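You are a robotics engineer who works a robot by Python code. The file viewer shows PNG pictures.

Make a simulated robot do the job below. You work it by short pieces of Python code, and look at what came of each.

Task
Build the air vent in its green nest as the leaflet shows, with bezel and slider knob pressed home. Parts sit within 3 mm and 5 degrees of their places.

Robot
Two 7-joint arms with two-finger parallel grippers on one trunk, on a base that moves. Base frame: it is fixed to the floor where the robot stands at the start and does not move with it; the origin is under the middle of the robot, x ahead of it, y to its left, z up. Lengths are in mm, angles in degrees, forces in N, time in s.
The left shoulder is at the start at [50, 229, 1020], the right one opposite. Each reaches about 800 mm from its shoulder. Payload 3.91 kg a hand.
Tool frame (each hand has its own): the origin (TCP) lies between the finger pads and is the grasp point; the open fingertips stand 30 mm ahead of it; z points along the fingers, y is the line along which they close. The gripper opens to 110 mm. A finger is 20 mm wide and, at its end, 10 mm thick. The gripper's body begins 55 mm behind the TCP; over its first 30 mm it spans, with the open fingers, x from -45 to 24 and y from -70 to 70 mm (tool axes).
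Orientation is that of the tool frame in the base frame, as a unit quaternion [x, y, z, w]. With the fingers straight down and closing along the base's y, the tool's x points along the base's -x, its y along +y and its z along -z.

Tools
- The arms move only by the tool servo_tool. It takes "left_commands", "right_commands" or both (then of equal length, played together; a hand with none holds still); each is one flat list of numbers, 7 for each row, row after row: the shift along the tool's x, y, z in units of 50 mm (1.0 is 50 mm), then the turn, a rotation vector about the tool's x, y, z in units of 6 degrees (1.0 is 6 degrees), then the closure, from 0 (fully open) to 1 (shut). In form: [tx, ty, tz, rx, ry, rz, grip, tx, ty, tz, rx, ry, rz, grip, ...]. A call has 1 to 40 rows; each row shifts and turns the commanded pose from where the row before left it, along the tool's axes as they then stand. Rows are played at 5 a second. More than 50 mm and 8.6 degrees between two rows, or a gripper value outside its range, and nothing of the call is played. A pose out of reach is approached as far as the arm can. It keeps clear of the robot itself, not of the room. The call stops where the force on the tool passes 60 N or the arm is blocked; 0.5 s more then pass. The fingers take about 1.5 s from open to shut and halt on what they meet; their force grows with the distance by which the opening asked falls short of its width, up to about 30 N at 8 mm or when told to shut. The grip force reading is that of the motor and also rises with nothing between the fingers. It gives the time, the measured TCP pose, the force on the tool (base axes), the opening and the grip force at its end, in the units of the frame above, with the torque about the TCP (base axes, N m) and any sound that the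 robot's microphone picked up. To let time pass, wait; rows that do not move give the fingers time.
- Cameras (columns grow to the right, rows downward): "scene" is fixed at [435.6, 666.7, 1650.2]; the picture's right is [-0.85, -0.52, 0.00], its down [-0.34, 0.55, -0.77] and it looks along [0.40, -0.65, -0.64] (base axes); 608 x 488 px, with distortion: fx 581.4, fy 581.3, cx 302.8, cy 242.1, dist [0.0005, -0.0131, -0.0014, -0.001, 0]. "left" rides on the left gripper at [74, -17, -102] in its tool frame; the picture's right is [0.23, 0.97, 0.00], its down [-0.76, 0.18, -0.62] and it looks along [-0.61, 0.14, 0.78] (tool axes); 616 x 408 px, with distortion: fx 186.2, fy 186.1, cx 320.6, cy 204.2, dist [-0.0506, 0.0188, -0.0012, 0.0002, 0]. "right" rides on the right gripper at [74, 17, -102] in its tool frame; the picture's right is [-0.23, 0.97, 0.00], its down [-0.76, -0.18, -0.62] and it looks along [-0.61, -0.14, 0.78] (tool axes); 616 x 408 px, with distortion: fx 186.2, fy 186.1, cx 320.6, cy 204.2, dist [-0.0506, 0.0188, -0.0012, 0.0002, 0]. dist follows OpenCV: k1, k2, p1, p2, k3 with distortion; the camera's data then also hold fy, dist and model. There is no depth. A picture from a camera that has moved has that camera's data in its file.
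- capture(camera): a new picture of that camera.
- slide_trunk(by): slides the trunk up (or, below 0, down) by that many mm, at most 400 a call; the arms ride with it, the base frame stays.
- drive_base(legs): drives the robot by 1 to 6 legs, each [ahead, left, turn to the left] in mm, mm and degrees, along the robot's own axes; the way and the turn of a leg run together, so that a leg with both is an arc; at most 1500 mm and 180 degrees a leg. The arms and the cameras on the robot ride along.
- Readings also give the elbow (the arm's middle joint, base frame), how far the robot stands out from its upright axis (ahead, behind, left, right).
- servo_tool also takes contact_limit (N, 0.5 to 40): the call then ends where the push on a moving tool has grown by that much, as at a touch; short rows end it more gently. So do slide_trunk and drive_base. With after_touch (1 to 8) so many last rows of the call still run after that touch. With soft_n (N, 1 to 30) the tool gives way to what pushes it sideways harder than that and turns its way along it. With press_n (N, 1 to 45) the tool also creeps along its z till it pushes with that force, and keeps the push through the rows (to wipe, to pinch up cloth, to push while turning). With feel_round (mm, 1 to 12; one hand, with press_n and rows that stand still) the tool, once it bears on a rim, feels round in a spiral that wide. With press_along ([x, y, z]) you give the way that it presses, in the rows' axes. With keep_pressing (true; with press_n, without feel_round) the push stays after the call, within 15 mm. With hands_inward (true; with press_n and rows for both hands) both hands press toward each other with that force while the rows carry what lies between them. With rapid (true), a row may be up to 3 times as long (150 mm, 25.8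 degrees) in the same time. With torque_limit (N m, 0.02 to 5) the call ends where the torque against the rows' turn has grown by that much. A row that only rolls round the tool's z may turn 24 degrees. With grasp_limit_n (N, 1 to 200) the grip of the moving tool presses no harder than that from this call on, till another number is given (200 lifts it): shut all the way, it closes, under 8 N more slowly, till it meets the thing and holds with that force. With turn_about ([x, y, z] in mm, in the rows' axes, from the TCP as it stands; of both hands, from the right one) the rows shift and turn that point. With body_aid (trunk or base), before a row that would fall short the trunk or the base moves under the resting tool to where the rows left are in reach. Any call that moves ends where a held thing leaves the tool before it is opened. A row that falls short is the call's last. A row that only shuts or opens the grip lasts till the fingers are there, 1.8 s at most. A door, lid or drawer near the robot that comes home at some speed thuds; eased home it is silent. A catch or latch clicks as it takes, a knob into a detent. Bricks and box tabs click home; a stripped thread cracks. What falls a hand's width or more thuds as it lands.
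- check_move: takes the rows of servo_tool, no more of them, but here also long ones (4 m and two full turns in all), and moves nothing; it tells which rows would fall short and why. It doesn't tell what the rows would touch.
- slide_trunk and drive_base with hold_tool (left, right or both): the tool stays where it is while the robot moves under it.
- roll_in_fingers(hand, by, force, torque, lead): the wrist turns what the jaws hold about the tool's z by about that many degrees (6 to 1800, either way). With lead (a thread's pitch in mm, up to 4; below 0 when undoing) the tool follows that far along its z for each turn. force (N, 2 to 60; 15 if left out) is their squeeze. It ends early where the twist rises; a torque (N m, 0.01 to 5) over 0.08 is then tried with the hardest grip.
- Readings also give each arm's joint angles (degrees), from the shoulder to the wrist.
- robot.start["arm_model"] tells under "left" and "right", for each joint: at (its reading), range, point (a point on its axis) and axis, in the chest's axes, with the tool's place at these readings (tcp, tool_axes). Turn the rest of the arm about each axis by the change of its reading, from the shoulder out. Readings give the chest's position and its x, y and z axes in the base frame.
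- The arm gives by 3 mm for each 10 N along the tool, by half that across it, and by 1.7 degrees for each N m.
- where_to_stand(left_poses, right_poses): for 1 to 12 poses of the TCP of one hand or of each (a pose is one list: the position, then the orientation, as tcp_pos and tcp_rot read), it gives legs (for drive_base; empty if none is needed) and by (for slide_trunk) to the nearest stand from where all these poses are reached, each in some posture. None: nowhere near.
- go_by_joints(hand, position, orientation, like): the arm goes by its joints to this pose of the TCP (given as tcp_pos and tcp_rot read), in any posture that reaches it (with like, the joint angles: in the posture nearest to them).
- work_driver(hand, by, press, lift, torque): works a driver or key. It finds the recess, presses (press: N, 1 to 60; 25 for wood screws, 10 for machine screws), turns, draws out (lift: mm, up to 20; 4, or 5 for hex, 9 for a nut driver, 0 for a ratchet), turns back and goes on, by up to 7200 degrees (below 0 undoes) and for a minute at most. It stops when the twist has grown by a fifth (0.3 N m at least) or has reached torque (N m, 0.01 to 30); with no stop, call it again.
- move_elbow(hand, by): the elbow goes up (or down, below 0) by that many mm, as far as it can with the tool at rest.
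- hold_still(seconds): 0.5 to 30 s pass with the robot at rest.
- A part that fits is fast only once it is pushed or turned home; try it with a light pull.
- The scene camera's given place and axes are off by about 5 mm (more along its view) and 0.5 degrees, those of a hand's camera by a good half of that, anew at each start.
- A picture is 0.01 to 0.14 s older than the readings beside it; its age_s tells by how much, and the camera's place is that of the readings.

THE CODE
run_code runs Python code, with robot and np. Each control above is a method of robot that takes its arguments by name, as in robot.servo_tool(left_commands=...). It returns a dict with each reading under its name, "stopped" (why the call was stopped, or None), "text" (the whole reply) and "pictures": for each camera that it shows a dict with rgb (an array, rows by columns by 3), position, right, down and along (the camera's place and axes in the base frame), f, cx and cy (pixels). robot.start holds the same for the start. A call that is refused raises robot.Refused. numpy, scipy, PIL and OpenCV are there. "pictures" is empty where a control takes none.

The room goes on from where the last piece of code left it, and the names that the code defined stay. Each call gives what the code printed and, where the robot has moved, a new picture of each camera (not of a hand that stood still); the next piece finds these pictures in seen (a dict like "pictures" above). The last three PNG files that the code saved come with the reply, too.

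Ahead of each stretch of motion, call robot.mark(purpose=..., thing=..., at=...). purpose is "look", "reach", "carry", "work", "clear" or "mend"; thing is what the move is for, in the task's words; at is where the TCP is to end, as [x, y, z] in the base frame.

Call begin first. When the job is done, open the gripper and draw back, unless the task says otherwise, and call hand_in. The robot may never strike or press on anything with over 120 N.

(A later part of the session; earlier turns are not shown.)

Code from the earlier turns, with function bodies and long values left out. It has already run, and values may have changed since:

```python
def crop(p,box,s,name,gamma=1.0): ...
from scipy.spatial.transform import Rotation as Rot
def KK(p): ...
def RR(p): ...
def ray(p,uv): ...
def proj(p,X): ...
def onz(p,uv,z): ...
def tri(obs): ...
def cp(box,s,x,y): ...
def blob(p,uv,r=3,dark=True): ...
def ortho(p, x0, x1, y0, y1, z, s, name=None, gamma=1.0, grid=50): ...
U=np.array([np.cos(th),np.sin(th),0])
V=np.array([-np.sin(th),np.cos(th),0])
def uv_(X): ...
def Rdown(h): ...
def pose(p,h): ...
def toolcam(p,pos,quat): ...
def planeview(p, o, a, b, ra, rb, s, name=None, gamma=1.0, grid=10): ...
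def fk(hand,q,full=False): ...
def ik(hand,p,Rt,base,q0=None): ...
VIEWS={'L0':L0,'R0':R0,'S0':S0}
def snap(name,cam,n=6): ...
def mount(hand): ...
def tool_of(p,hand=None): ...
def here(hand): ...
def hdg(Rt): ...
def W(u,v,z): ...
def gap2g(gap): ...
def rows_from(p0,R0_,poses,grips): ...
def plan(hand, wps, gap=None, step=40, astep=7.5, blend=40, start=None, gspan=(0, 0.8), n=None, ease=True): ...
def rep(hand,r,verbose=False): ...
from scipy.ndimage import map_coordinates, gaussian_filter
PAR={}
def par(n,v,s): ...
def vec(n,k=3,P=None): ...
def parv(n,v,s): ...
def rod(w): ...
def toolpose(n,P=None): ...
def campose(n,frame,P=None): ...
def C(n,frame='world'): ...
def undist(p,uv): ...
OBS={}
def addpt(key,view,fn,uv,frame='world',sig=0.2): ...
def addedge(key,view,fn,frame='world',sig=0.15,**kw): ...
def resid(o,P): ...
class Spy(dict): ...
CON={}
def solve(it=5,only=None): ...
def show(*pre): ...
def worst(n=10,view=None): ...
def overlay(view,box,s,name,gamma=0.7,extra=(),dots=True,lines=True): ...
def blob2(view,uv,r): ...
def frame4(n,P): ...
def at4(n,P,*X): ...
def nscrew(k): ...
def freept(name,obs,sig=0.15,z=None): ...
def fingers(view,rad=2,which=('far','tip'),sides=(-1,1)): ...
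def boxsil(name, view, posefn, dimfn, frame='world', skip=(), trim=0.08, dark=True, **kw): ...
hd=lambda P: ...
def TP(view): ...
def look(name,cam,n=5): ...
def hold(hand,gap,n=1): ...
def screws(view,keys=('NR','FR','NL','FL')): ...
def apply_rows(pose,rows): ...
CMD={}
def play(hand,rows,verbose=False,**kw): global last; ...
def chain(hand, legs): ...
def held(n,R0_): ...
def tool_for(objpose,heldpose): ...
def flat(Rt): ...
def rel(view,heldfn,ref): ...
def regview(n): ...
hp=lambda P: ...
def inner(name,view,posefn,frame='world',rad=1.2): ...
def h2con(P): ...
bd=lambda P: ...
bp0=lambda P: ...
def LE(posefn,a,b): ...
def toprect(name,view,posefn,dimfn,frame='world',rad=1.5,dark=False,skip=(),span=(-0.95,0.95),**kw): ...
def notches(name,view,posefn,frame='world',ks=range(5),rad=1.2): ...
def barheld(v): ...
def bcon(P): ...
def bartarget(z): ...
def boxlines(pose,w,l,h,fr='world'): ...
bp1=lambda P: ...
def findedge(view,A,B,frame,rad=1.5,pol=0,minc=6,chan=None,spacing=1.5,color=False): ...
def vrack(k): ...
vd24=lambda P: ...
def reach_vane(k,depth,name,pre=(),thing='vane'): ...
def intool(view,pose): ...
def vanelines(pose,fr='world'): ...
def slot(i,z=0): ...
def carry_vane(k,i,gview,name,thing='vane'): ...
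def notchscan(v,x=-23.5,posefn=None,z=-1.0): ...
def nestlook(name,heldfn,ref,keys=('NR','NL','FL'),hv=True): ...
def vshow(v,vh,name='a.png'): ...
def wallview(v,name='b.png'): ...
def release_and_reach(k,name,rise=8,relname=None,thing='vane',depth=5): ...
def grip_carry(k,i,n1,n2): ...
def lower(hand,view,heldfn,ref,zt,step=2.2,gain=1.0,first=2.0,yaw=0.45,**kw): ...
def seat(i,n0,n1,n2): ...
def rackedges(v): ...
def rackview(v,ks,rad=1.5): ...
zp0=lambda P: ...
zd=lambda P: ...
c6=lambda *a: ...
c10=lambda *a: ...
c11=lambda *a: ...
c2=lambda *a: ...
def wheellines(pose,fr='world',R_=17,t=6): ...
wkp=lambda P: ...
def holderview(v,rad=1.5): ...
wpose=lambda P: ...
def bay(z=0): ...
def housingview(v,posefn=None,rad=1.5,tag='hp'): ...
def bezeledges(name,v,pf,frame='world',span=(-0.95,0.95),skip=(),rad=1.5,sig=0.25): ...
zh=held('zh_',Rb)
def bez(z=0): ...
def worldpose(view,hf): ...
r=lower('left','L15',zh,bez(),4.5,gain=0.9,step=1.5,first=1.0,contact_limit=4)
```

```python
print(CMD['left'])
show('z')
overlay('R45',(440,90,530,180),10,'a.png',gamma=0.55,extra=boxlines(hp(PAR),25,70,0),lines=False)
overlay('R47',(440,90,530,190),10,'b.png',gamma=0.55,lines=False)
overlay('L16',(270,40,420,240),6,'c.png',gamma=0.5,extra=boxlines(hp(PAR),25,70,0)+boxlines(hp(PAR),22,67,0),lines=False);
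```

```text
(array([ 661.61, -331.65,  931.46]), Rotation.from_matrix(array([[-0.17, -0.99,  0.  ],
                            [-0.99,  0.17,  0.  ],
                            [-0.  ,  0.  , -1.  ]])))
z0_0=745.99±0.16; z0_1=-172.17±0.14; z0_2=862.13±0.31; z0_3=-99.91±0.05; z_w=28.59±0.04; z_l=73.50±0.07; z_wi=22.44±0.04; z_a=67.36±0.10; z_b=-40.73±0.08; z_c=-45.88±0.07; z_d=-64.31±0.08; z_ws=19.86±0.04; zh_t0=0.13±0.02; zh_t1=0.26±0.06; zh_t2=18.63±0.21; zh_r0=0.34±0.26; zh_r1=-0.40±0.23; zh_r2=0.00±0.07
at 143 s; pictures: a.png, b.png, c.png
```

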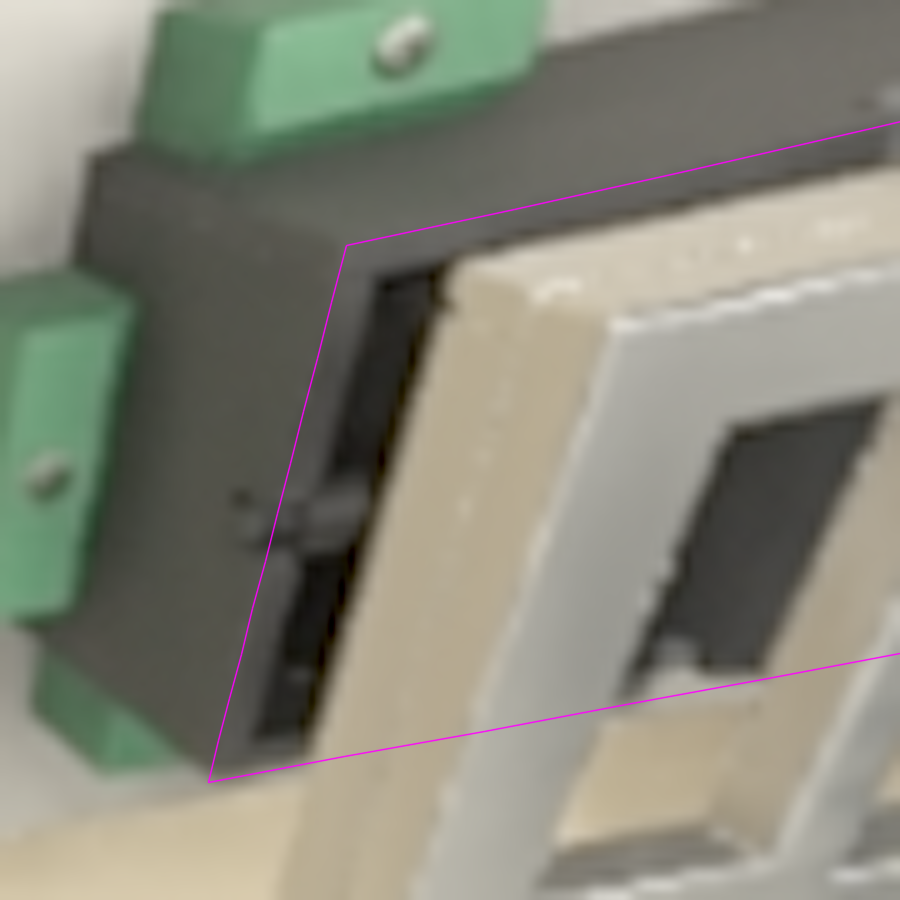

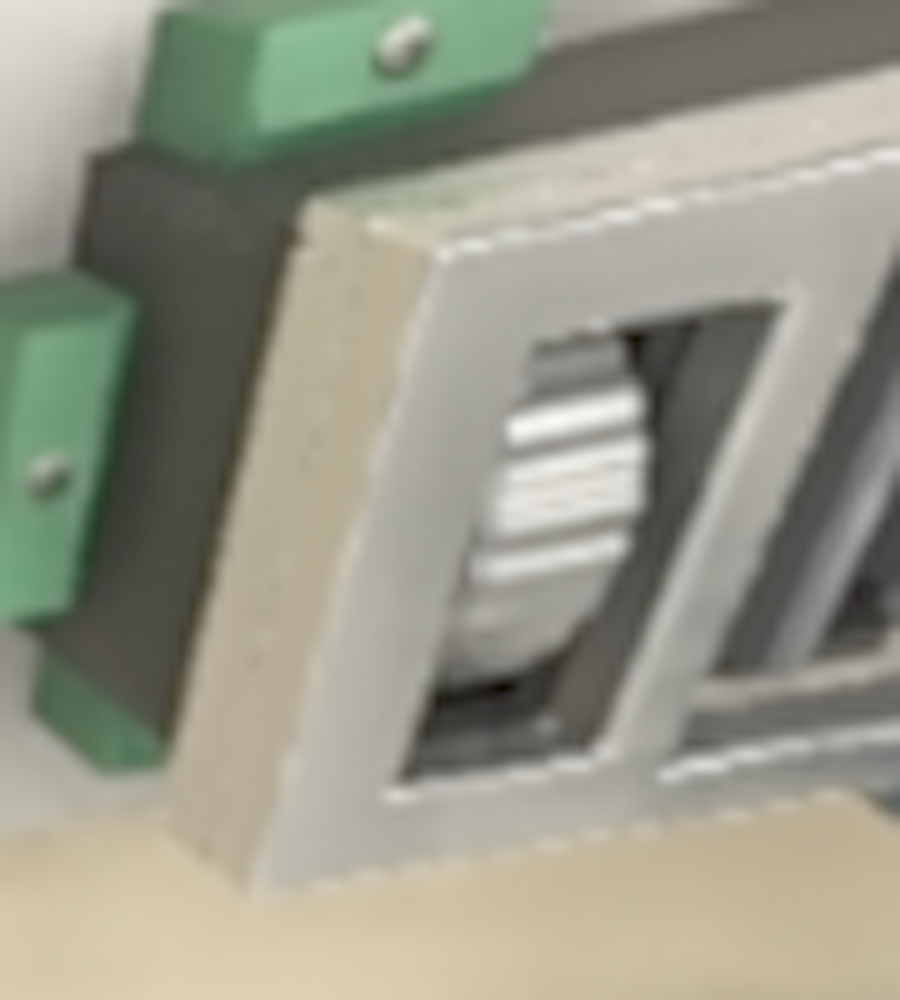

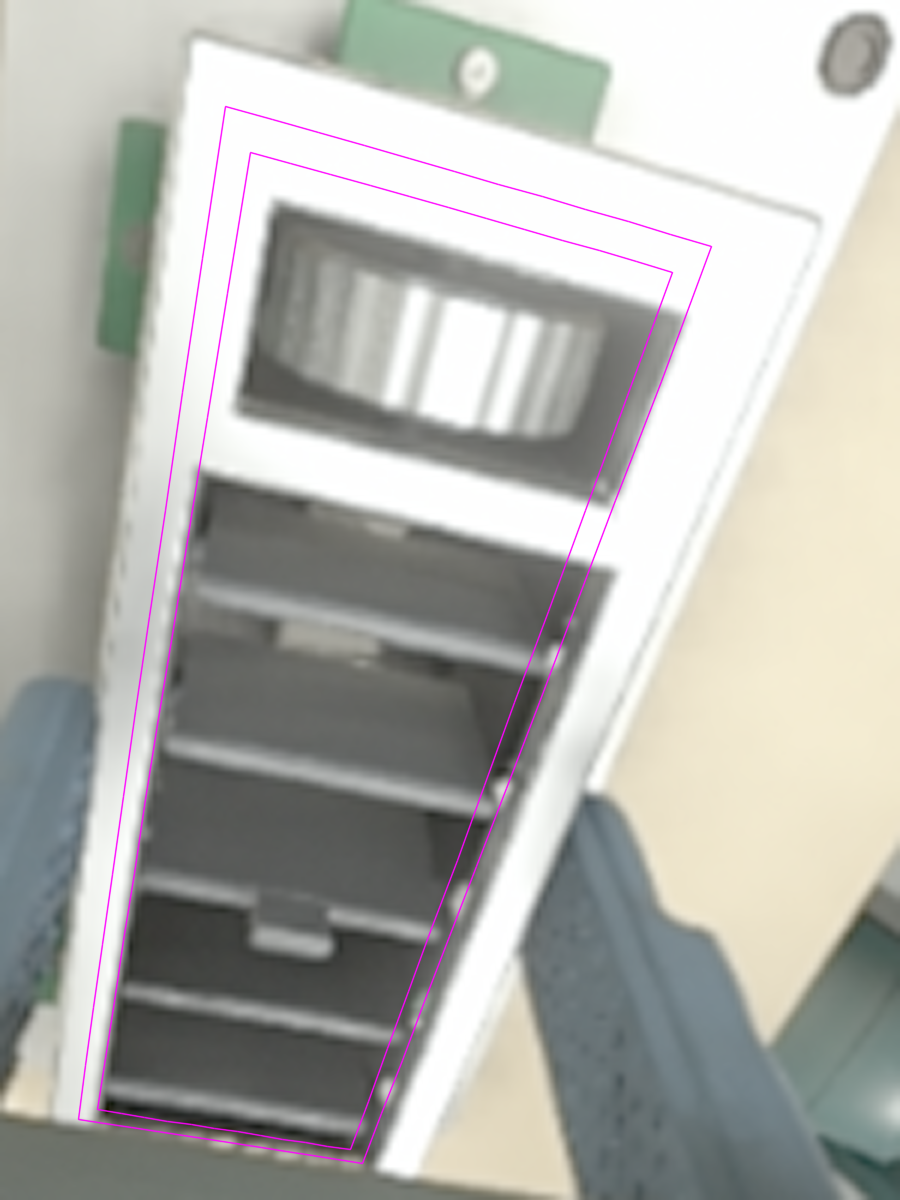

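```python
print(list(VIEWS)[-22:])
for v in list(VIEWS)[-22:]:
    if VIEWS[v]['cam']!='scene': print(v,uv_(VIEWS[v]['tp']).round(1),len([k for k in OBS if k[0]==v]))
show('hp'); show('ns')
```

```text
['R31', 'R32', 'R33', 'R34', 'R35', 'R36', 'R37', 'R38', 'R39', 'R40', 'R41', 'R42', 'R43', 'R44', 'L12', 'L13', 'L14', 'R45', 'L15', 'R46', 'L16', 'R47']
R31 [ 708.3 -181.   937.1] 14
R32 [ 708.2 -181.9  929.5] 14
R33 [ 857.9 -154.5  915.9] 20
R34 [ 859.  -153.5  916.4] 9
R35 [ 706.2 -161.9  963.2] 26
R36 [ 708.4 -161.8  958.8] 26
R37 [ 708.1 -163.2  937.2] 13
R38 [ 708.2 -162.6  931. ] 13
R39 [ 859.3 -366.7  910.6] 7
R40 [ 859.3 -366.5  910.6] 5
R41 [ 708.2 -271.6  959.5] 10
R42 [ 708.4 -271.8  941.7] 10
R43 [ 707.8 -271.5  931.9] 10
R44 [ 699. -415.  954.] 8
L12 [764.5 -44.3 880.8] 11
L13 [764.5 -44.4 880.9] 11
L14 [ 709.8 -216.1  949.6] 12
R45 [ 699.3 -415.1  953.4] 2
L15 [ 709.6 -216.2  933.3] 11
R46 [ 699.4 -415.1  953.4] 2
L16 [ 709.  -215.6  931.8] 11
R47 [ 699.3 -415.1  953.4] 2
at 143 s; pictures: none, as the robot has not moved
```

```python
show('n'); show('h2_'); show('h_')
print([k for k in OBS if k[0]=='R44']); print(list(CON))
def wp(view): 
    def f(P):
        t,Rt=toolpose(view,P); a,b=zh(P); return t+Rt@a,Rt@b
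    return f
for rv,lv in(('R45','L14'),('R46','L15'),('R47','L16')):
    pf=wp(lv)
    E=lambda key,a,b:addedge('zw'+key,rv,LE(pf,a,b),rad=1.5,color=True,minc=6,sig=0.3)
    E('nb',lambda P:(-P['z_w'],-68,-P['z_h']),lambda P:(-P['z_w'],-20,-P['z_h'])) if 'z_h' in PAR else None
par('z_h',13.3,0.7)
for rv,lv in(('R45','L14'),('R46','L15'),('R47','L16')):
    pf=wp(lv)
    E=lambda key,a,b:addedge('zw'+key,rv,LE(pf,a,b),rad=1.5,color=True,minc=6,sig=0.3)
    E('nb',lambda P:(-P['z_w'],-68,-P['z_h']),lambda P:(-P['z_w'],-25,-P['z_h']))
    E('eb',lambda P:(-22,-P['z_l'],-P['z_h']),lambda P:(16,-P['z_l'],-P['z_h']))
    E('ni',lambda P:(-P['z_wi'],-38,0),lambda P:(-P['z_wi'],10,0))
    E('ns',lambda P:(-P['z_ws'],-62,0),lambda P:(-P['z_ws'],-52,0))
    E('b',lambda P:(-18,P['z_b'],0),lambda P:(8,P['z_b'],0))
    E('fo',lambda P:(P['z_w'],-70,0),lambda P:(P['z_w'],-25,0))
housingview('R45')
for k in('nb','lt','ft1','ft2','nt1','nt2','nt3','ni'): OBS.pop(('R45','hp'+k),None)
overlay('R45',(400,60,616,200),5,'a.png'); overlay('R47',(400,60,616,200),5,'b.png');
overlay('L16',(260,0,440,110),6,'c.png',gamma=1.5);
```

```text
nest0=663.01±0.11; nest1=-332.58±0.09; nest2=859.16±0.29; nest3=-9.81±0.03; n_sa=45.96±0.03; n_sb=91.03±0.05
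h2_0=662.88±0.12; h2_1=-332.11±0.09; h2_2=898.00±0.29; h2_3=-9.83±0.03
h_w=24.84±0.04; h_l=69.71±0.08; h_h=39.00±0.14; h_t=2.64±0.04; h_p=-40.14±0.12; h_n=13.35±0.50; h_w2=24.93±0.04; h_l2=70.02±0.05
[('R44', 'nsNR'), ('R44', 'nsFR'), ('R44', 'hpnb'), ('R44', 'hprt1'), ('R44', 'hprt2'), ('R44', 'hpnt0'), ('R44', 'hpnt2'), ('R44', 'hpni')]
['h0tab', 'h1', 'h2', 'b0tab', 'bh']
at 143 s; pictures: a.png, b.png, c.png
```

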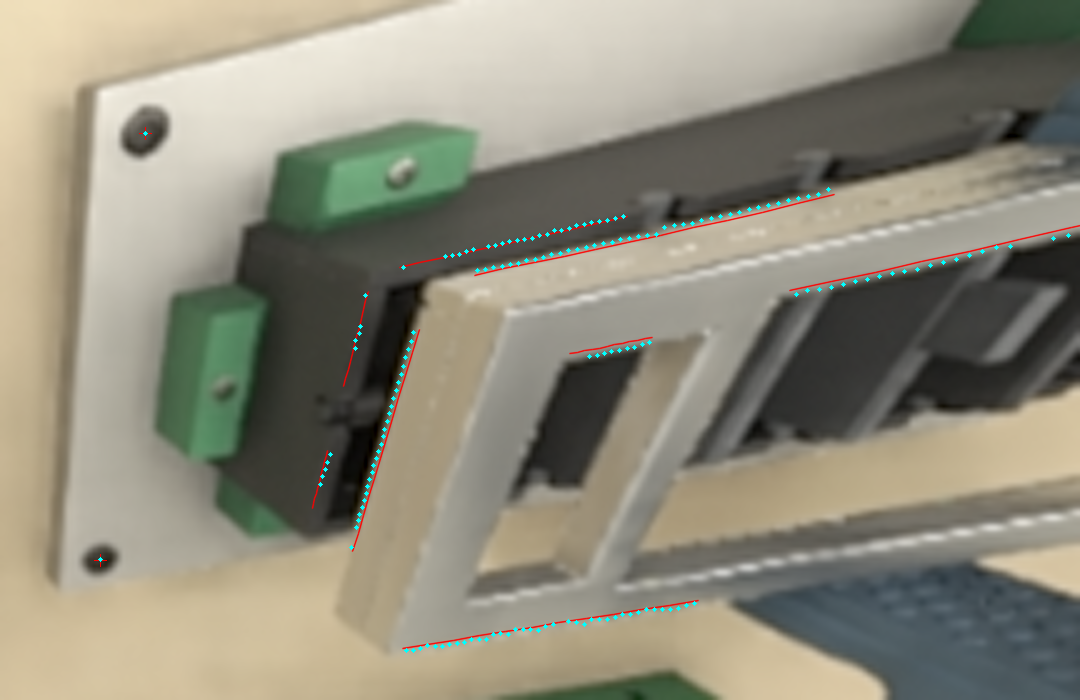

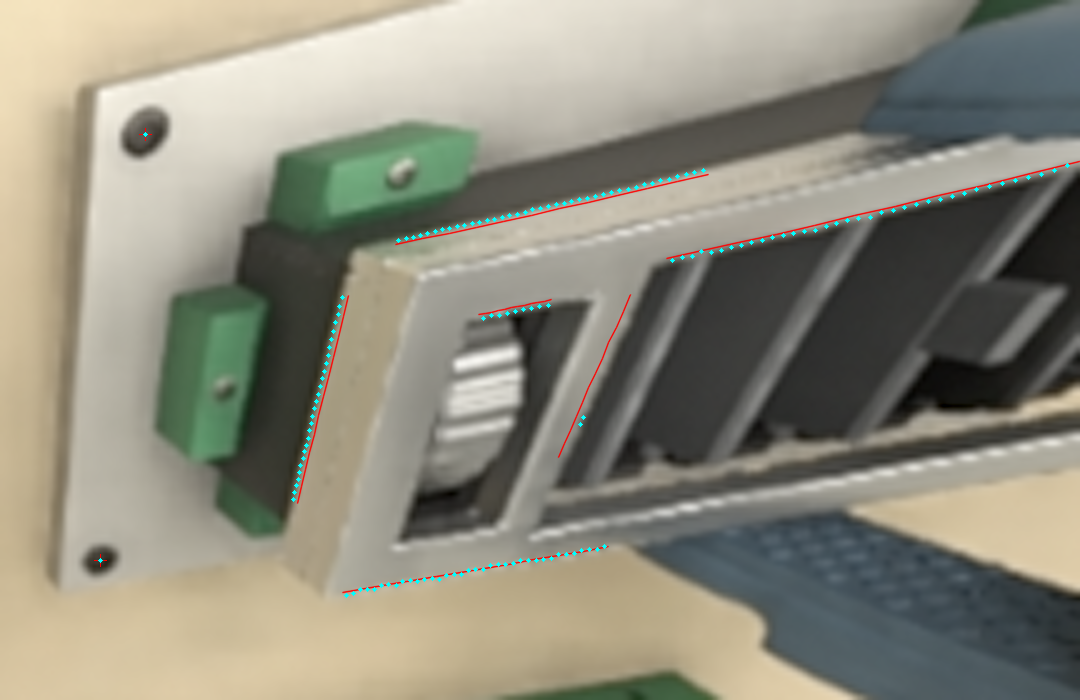

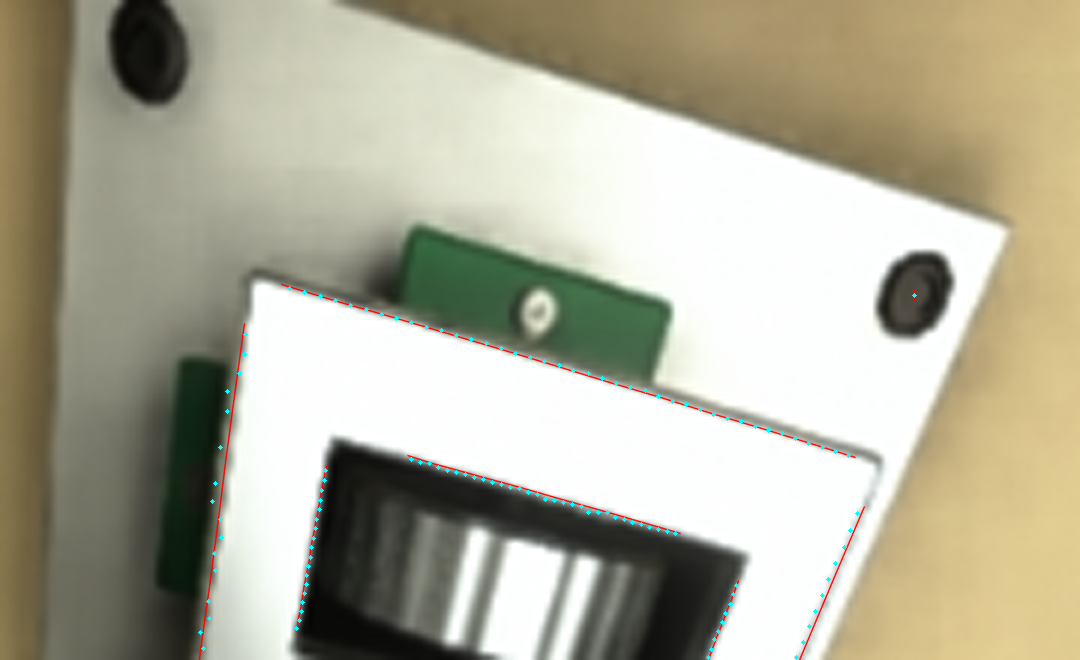

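```python
def circfit(view,X,r0,dr=1.6):
    c=C(view); g=VIEWS[view]['g']; pts=[]
    for a in np.arange(0,2*np.pi,0.15):
        rs=np.arange(r0-dr,r0+dr+.01,0.1); d=np.array([np.cos(a),np.sin(a),0]); q=proj(c,X+rs[:,None]*d)
        if q[:,1].min()<0 or q[:,0].min()<0: continue
        w=map_coordinates(g,[q[:,1],q[:,0]],order=3,mode='nearest'); gr=np.gradient(w); k=np.argmax(gr)
        if 0<k<len(rs)-1: pts.append(rs[k]*d[:2])
    pts=np.array(pts); A=np.c_[2*pts,np.ones(len(pts))]; s=np.linalg.lstsq(A,(pts**2).sum(1),rcond=None)[0]
    return s[:2],np.sqrt(s[2]+s[0]**2+s[1]**2),len(pts)
for v in('L14','L15','L16'):
    for k in('NR','FR'):
        X=nscrew(k)(PAR); d,r_,n=circfit(v,X,4.0); print(v,k,d.round(2),round(r_,2),n)
        addpt('ns'+k,v,nscrew(k),proj(C(v),X+np.r_[d,0])[0],sig=0.15)
for k in('zwb',): 
    for v in('R45','R46','R47'): OBS.pop((v,k),None)
for v in('L14','L15','L16'): OBS.pop((v,'zho1'),None)
for a,b in(('R44','R45'),('R45','R46'),('R46','R47')):
    CON['same'+b]=(lambda P,a=a,b=b:np.r_[toolpose(a,P)[0]-toolpose(b,P)[0],200*Rot.from_matrix(toolpose(a,P)[1]@toolpose(b,P)[1].T).as_rotvec()],0.12)
import time; t=time.time()
solve(4)
print(time.time()-t)
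for v in('L14','L15','L16'): print(v,rel(v,zh,hp(PAR)))
show('z'); show('h2_'); worst(8,'L16'); worst(8,'R47')
```

```text
L14 NR [-0.05  0.02] 4.13 42
L14 FR [-0.16  0.01] 4.12 42
L15 NR [-0.05  0.  ] 4.18 42
L15 FR [0.11 0.1 ] 4.12 29
L16 NR [-0.03 -0.01] 4.16 42
L16 FR [-0.01  0.12] 4.13 30
3.0957934856414795
L14 (array([ 0.49, -0.71, 33.54]), array([ 0.58,  0.26, -0.12]))
L15 (array([ 0.42, -0.25, 16.5 ]), array([ 0.66,  0.28, -0.18]))
L16 (array([-0.31, -0.55, 15.43]), array([ 0.52,  0.29, -0.17]))
z0_0=745.90±0.16; z0_1=-172.21±0.13; z0_2=862.15±0.31; z0_3=-99.91±0.05; z_w=28.57±0.04; z_l=73.52±0.07; z_wi=22.44±0.03; z_a=67.38±0.10; z_b=-40.66±0.07; z_c=-45.98±0.07; z_d=-64.22±0.07; z_ws=19.78±0.03; zh_t0=0.16±0.13; zh_t1=0.26±0.06; zh_t2=18.52±0.31; zh_r0=-0.16±0.17; zh_r1=-0.34±0.18; zh_r2=-0.06±0.06; z_h=15.45±0.18
h2_0=662.79±0.11; h2_1=-332.09±0.08; h2_2=898.01±0.29; h2_3=-9.83±0.03
median 0.17 [(('L16', 'zho-1'), 0.73), (('L16', 'zhi-1'), 0.25), (('L16', 'zhd'), 0.24), (('L16', 'zhb'), 0.23), (('L16', 'zhc'), 0.2), (('L16', 'zhi1'), 0.17), (('L16', 'zhs1'), 0.15), (('L16', 'zhn'), 0.13)]
median 0.2 [(('R47', 'zwfo'), 0.31), (('R47', 'zwnb'), 0.28), (('R47', 'zwns'), 0.27), (('R47', 'zwni'), 0.2), (('R47', 'zweb'), 0.14), (('R47', 'nsFR'), 0.06), (('R47', 'nsNR'), 0.06)]
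at 143 s; pictures: none, as the robot has not moved
```

```python
robot.mark(purpose="carry",thing="bezel",at=[661.9,-331.2,924.0])
e,er=rel('L16',zh,hp(PAR)); p0,Rc=CMD['left']; d=-hp(PAR)[1]@np.r_[e[0]*0.8,e[1],0]
Rn=Rot.from_euler('z',0.17,degrees=True)*Rc
rows=chain('left',[([(p0+d,Rn)],dict(n=1))]); rows+=[0,0,0,0,0,0,1.0]
rows+=[0,0,1.3/50,0,0,0,1.0]*7
r=play('left',rows,contact_limit=7)
def resync(hand,r,dz=-0.3):
    zz=(here(hand)[0][2]+r[hand+'_tcp_pos'][2])/2; CMD[hand]=(np.r_[CMD[hand][0][:2],zz+dz],CMD[hand][1])
if r['stopped']: resync('left',r)
def bezlook(lv,rv):
    look(lv,'left'); look(rv,'right')
    for k in('NR','FR'):
        X=nscrew(k)(PAR)
        try:
            d0,r_,n=circfit(lv,X,4.0,2.2); X=X+np.r_[d0,0]; d,r_,n=circfit(lv,X,4.0); print(lv,k,(d+d0).round(2),round(r_,2),n)
            if n>=15 and abs(r_-4.13)<0.25: addpt('ns'+k,lv,nscrew(k),proj(C(lv),X+np.r_[d,0])[0],sig=0.15 if n>25 else 0.3)
        except Exception as ex: print(k,ex)
    print(screws(rv,('NR','FR')))
    bezeledges('zh',lv,zh,'tool',span=(-0.95,-0.2),skip=('o1','o-1'))
    solve(5,only=('vt_'+lv,'vr_'+lv,'vt_'+rv,'vr_'+rv))
    print(rel(lv,zh,hp(PAR))); worst(4,lv)
    overlay(lv,(200,0,480,260),4,'a.png',dots=False)
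    overlay(rv,(380,0,616,220),4,'b.png',extra=boxlines(worldpose(lv,zh),28.6,73.5,14.5))
bezlook('L17','R48')
```

```text
left t 144.9 camtool [ 663.78 -331.63  932.77] uvz [ 710.17 -215.05  932.77] hdg [79.94 -0.    0.24] | tcp [663.1, -331.7, 932.0] F [-0.3, 0.9, 1.8] M [-0.01, 0.03, 0.01] gap 57.2 29.5 q [107.5, 5.7, -105.8, 101.9, -74.9, 73.3, 6.7] chestz 1114.3 STOP stopped in row 7 (left hand): the force on the tool changed by as much as was asked; the commanded pose now lies on the row's line, as far along as the tool got ["left joints allow a turn about the tool's z of: [180.0, -200.0]", "stopped in row 7 (left hand): the force on the tool changed by as much as was asked; the commanded pose now lies on the row's line, as far along as the tool got"]
   cmd [ 661.94 -331.15  922.36] [80.36  0.    0.  ]
L17 NR [0.05 0.18] 4.18 42
L17 FR [0.42 0.01] 4.21 28
[('NR', array([-0.3,  0. ])), ('FR', array([-0.6, -0. ]))]
(array([-0.08,  0.17, 15.31]), array([ 0.35,  0.38, -0.11]))
median 0.15 [(('L17', 'zhi-1'), 0.24), (('L17', 'zhd'), 0.23), (('L17', 'zhb'), 0.23), (('L17', 'zhc'), 0.19)]
at 145 s; pictures: scene, a.png, b.png
```

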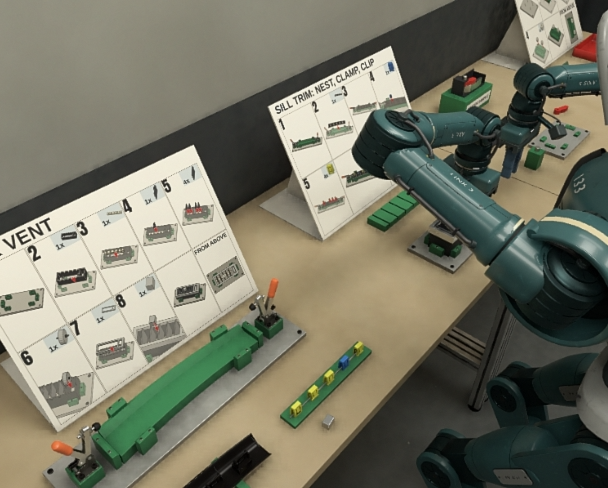

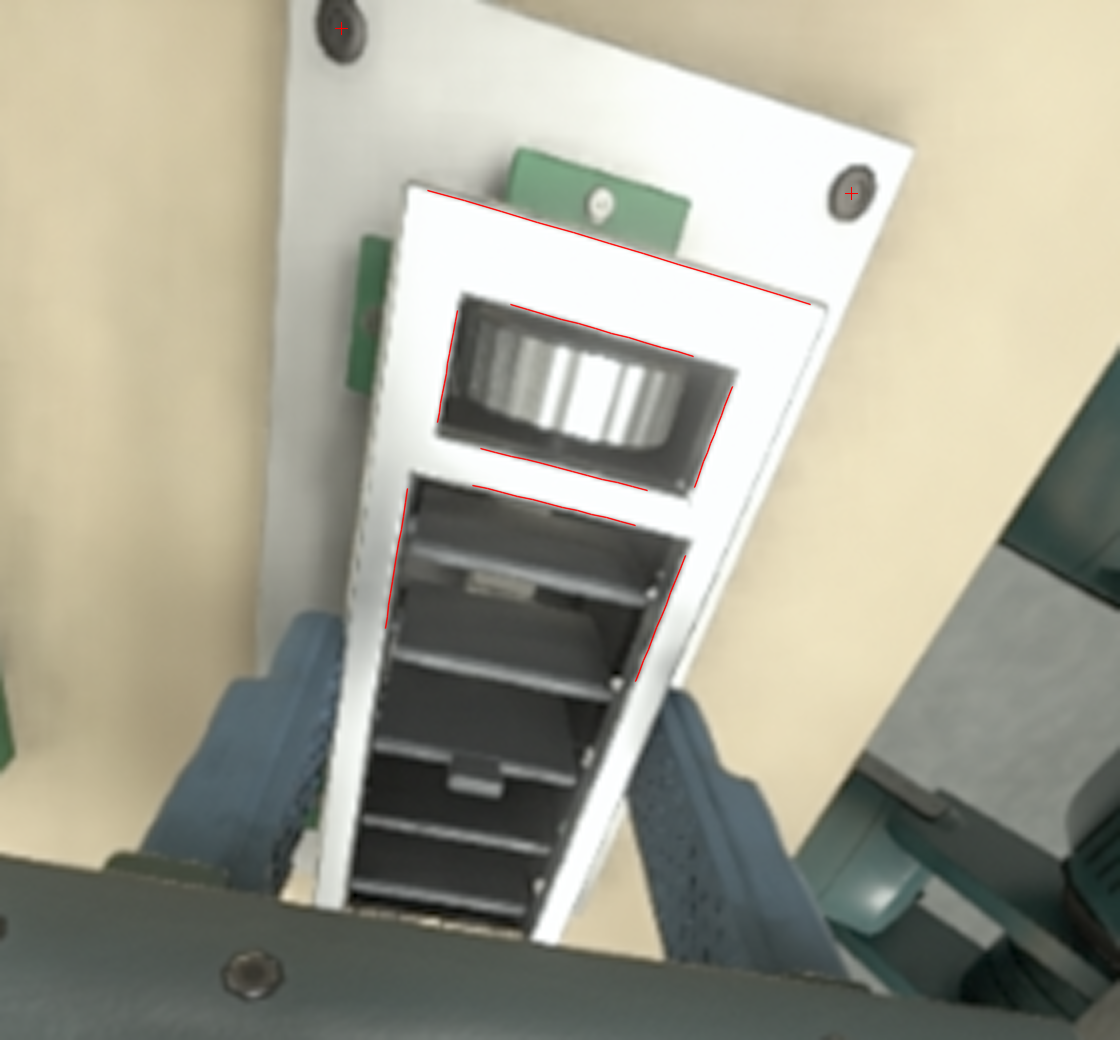

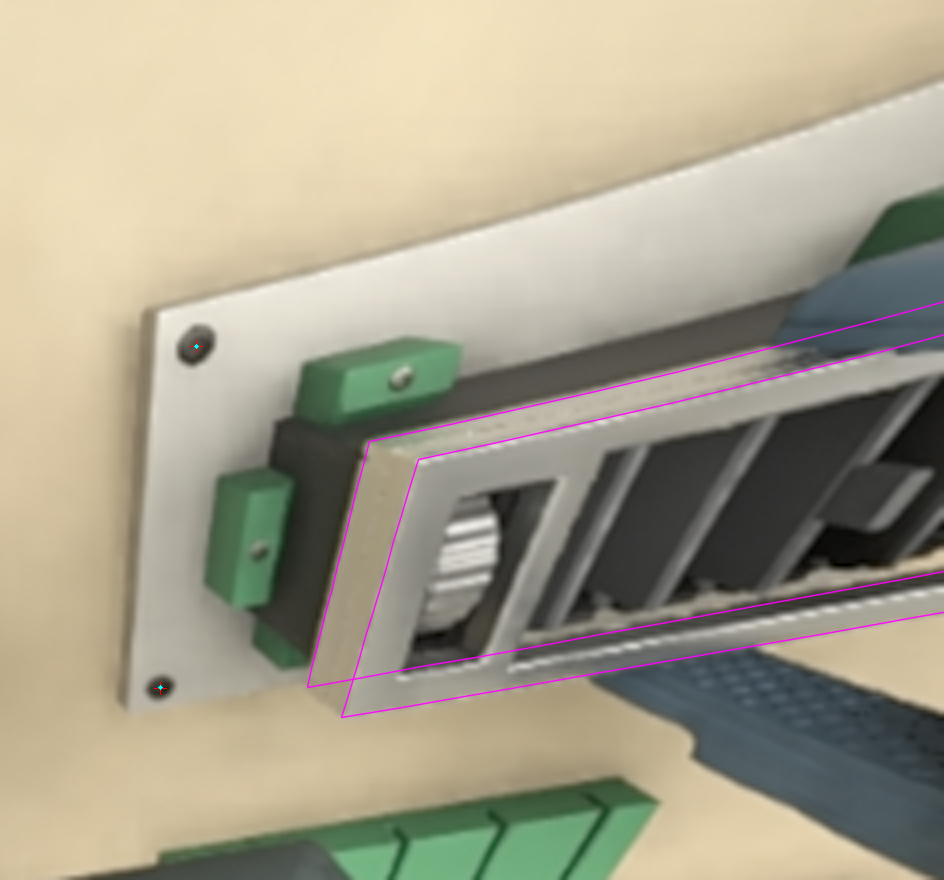

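```python
robot.mark(purpose="work",thing="bezel",at=[662.0,-331.2,924.0])
r=play('left',[0,0,0,0,0,0,1.0]*6,press_n=10,verbose=True)
def cop(r,hand='left',F0=(0,0,0),M0=(0,0,0)):
    F=np.array(r[hand+'_wrist_force'])-F0; M=np.array(r[hand+'_moment'])-M0
    print('F uv',np.round([F@U,F@V,F[2]],2),'M uv',np.round([M@U,M@V,M[2]],3))
    for dz in(-25,-33):
        rx=(dz*1e-3*F[0]-M[1])/F[2]; ry=(M[0]+dz*1e-3*F[1])/F[2]; q=np.array([rx,ry,0])*1000; print('cop u,v',dz,round(q@U,1),round(q@V,1))
cop(r)
bezlook('L18','R49')
```

```text
time: 146.4
left_tcp_pos: [663.0, -331.9, 931.5]
left_tcp_rot: [-0.645, 0.764, 0.002, -0.003]
left_wrist_force: [0.1, 0.4, 9.8]
left_mean force: [-0.1, 0.13, 8.22]
left_moment: [-0.04, 0.24, 0.0]
left_finger_gap: 57.2
left_grip_force: 29.6
left_joint angles: [107.4, 5.8, -105.9, 101.8, -74.9, 73.1, 7.1]
left_elbow: [730.2, -50.7, 1203.5]
right_tcp_pos: [618.9, -526.9, 953.3]
right_tcp_rot: [0.085, 0.996, -0.001, -0.002]
right_wrist_force: [0.3, 0.3, 0.8]
right_mean force: [0.01, -0.42, 0.06]
right_moment: [0.05, 0.04, 0.02]
right_finger_gap: 20.3
right_grip_force: 0.1
right_joint angles: [98.0, 63.9, -93.3, 124.2, -84.8, 91.3, -125.4]
right_elbow: [392.4, -723.3, 1135.0]
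left joints allow a turn about the tool's z of: [180.0, -200.0]
trunk travel left (down, up): [-335.0, 168.0]
robot x, y, heading: [330.2, -188.9, -15.7]
stands out: [417.0, 295.0, 299.0, 560.0]
chest position: [328.6, -191.0, 1114.4]
chest axes: [[0.9644, -0.2643, 0.0005], [0.2643, 0.9644, -0.0001], [-0.0005, 0.0002, 1.0]]
left t 146.4 camtool [ 662.64 -330.85  932.35] uvz [ 708.92 -214.47  932.35] hdg [80.53  0.11  0.31] | tcp [663.0, -331.9, 931.5] F [0.1, 0.4, 9.8] M [-0.04, 0.24, 0.0] gap 57.2 29.6 q [107.4, 5.8, -105.9, 101.8, -74.9, 73.1, 7.1] chestz 1114.4 STOP None ["left joints allow a turn about the tool's z of: [180.0, -200.0]"]
   cmd [ 661.94 -331.15  932.09] [80.36  0.    0.  ]
F uv [0.03 0.41 9.8 ] M uv [-0.08  0.23  0.  ]
cop u,v -25 -23.5 -9.2
cop u,v -33 -23.6 -9.5
L18 NR [-0.34  0.71] 4.16 42
L18 FR [0.08 0.73] 4.16 29
[('NR', array([-0.2, -0.1])), ('FR', array([-0.6, -0. ]))]
(array([-0.25, -0.23, 14.84]), array([0.23, 0.49, 0.32]))
median 0.17 [(('L18', 'zhd'), 0.28), (('L18', 'zhb'), 0.25), (('L18', 'zhi-1'), 0.25), (('L18', 'zhc'), 0.21)]
at 146 s; pictures: scene, a.png, b.png
```

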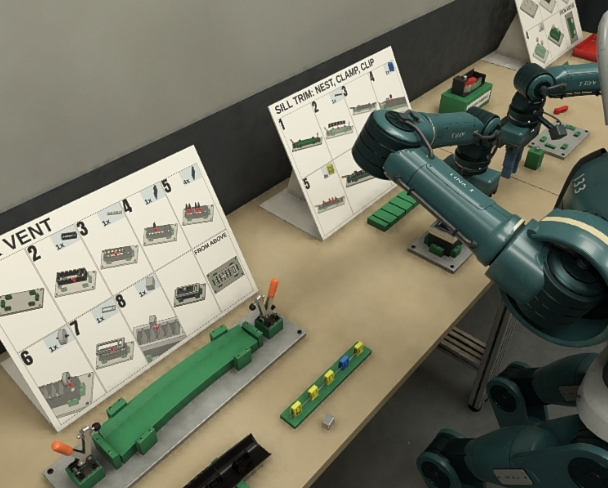

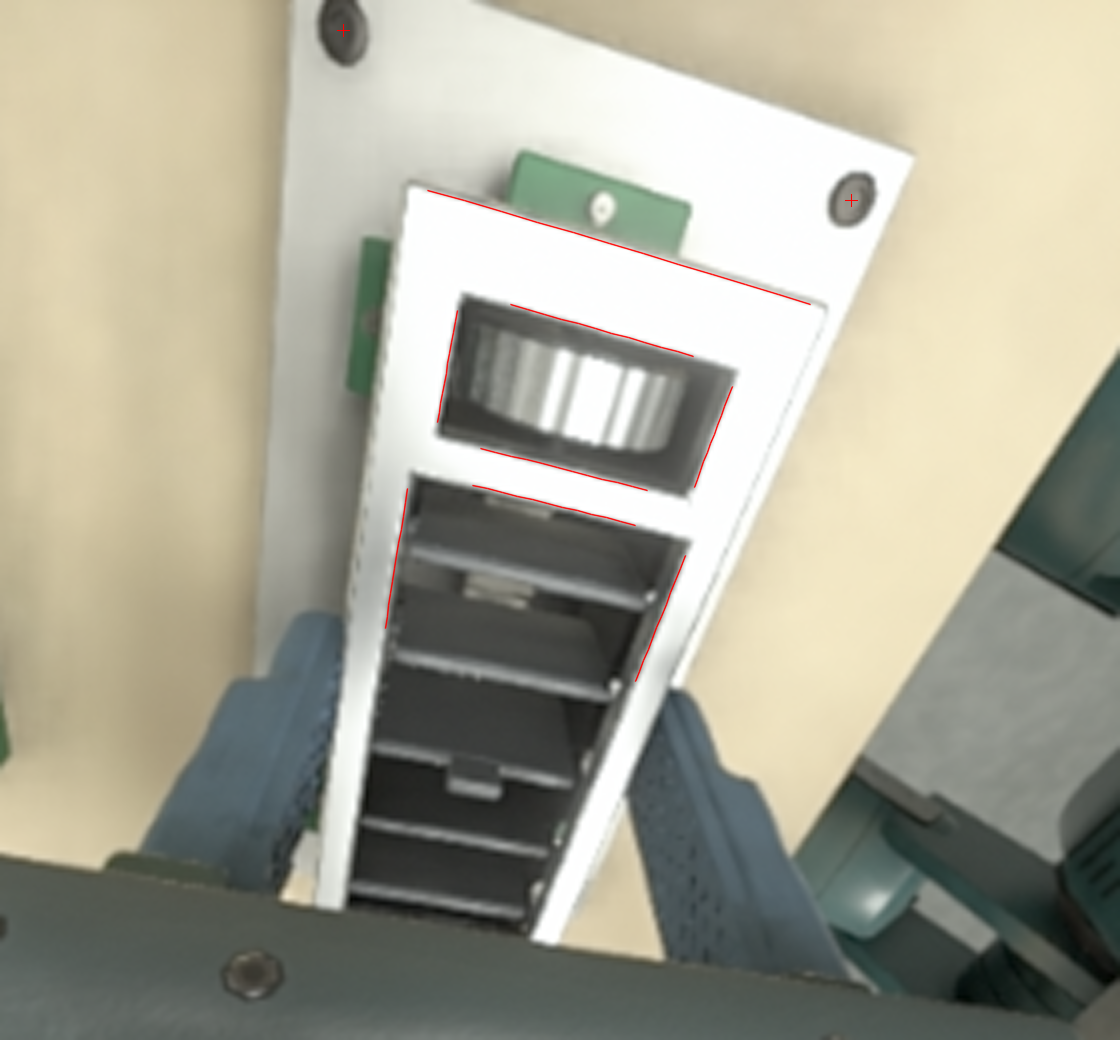

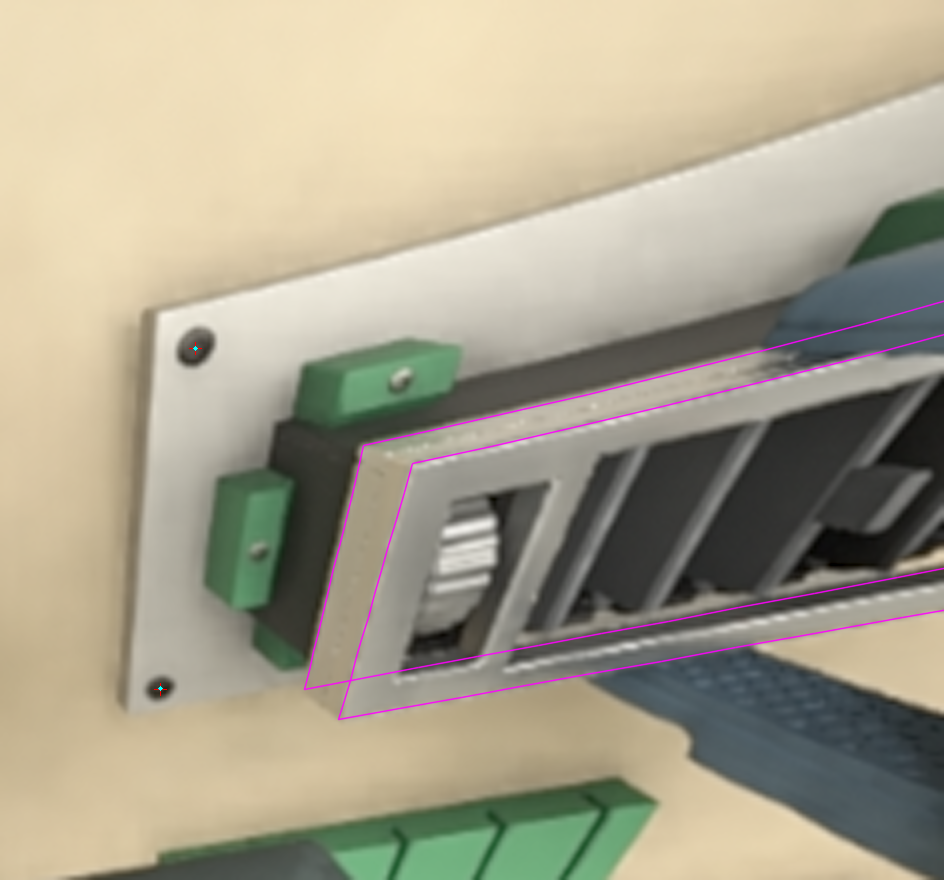

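```python
show('v_')
o,Rm=worldpose('L18',zh)
ex=[(o+Rm@np.array([-22.5,-40,z]),o+Rm@np.array([-22.5,67,z])) for z in(0,-8)]+[(o+Rm@np.array([22.5,-40,z]),o+Rm@np.array([22.5,67,z])) for z in(0,-8)]
overlay('L18',(275,110,385,235),9,'a.png',gamma=0.55,lines=False)
overlay('L18',(275,110,385,235),9,'b.png',gamma=0.55,lines=False,extra=ex)
overlay('R49',(510,85,616,185),10,'c.png',gamma=0.55,lines=False);
```

```text
v_w=20.94±0.04; v_t=1.31±0.03; v_z=890.51±0.30
at 146 s; pictures: a.png, b.png, c.png
```

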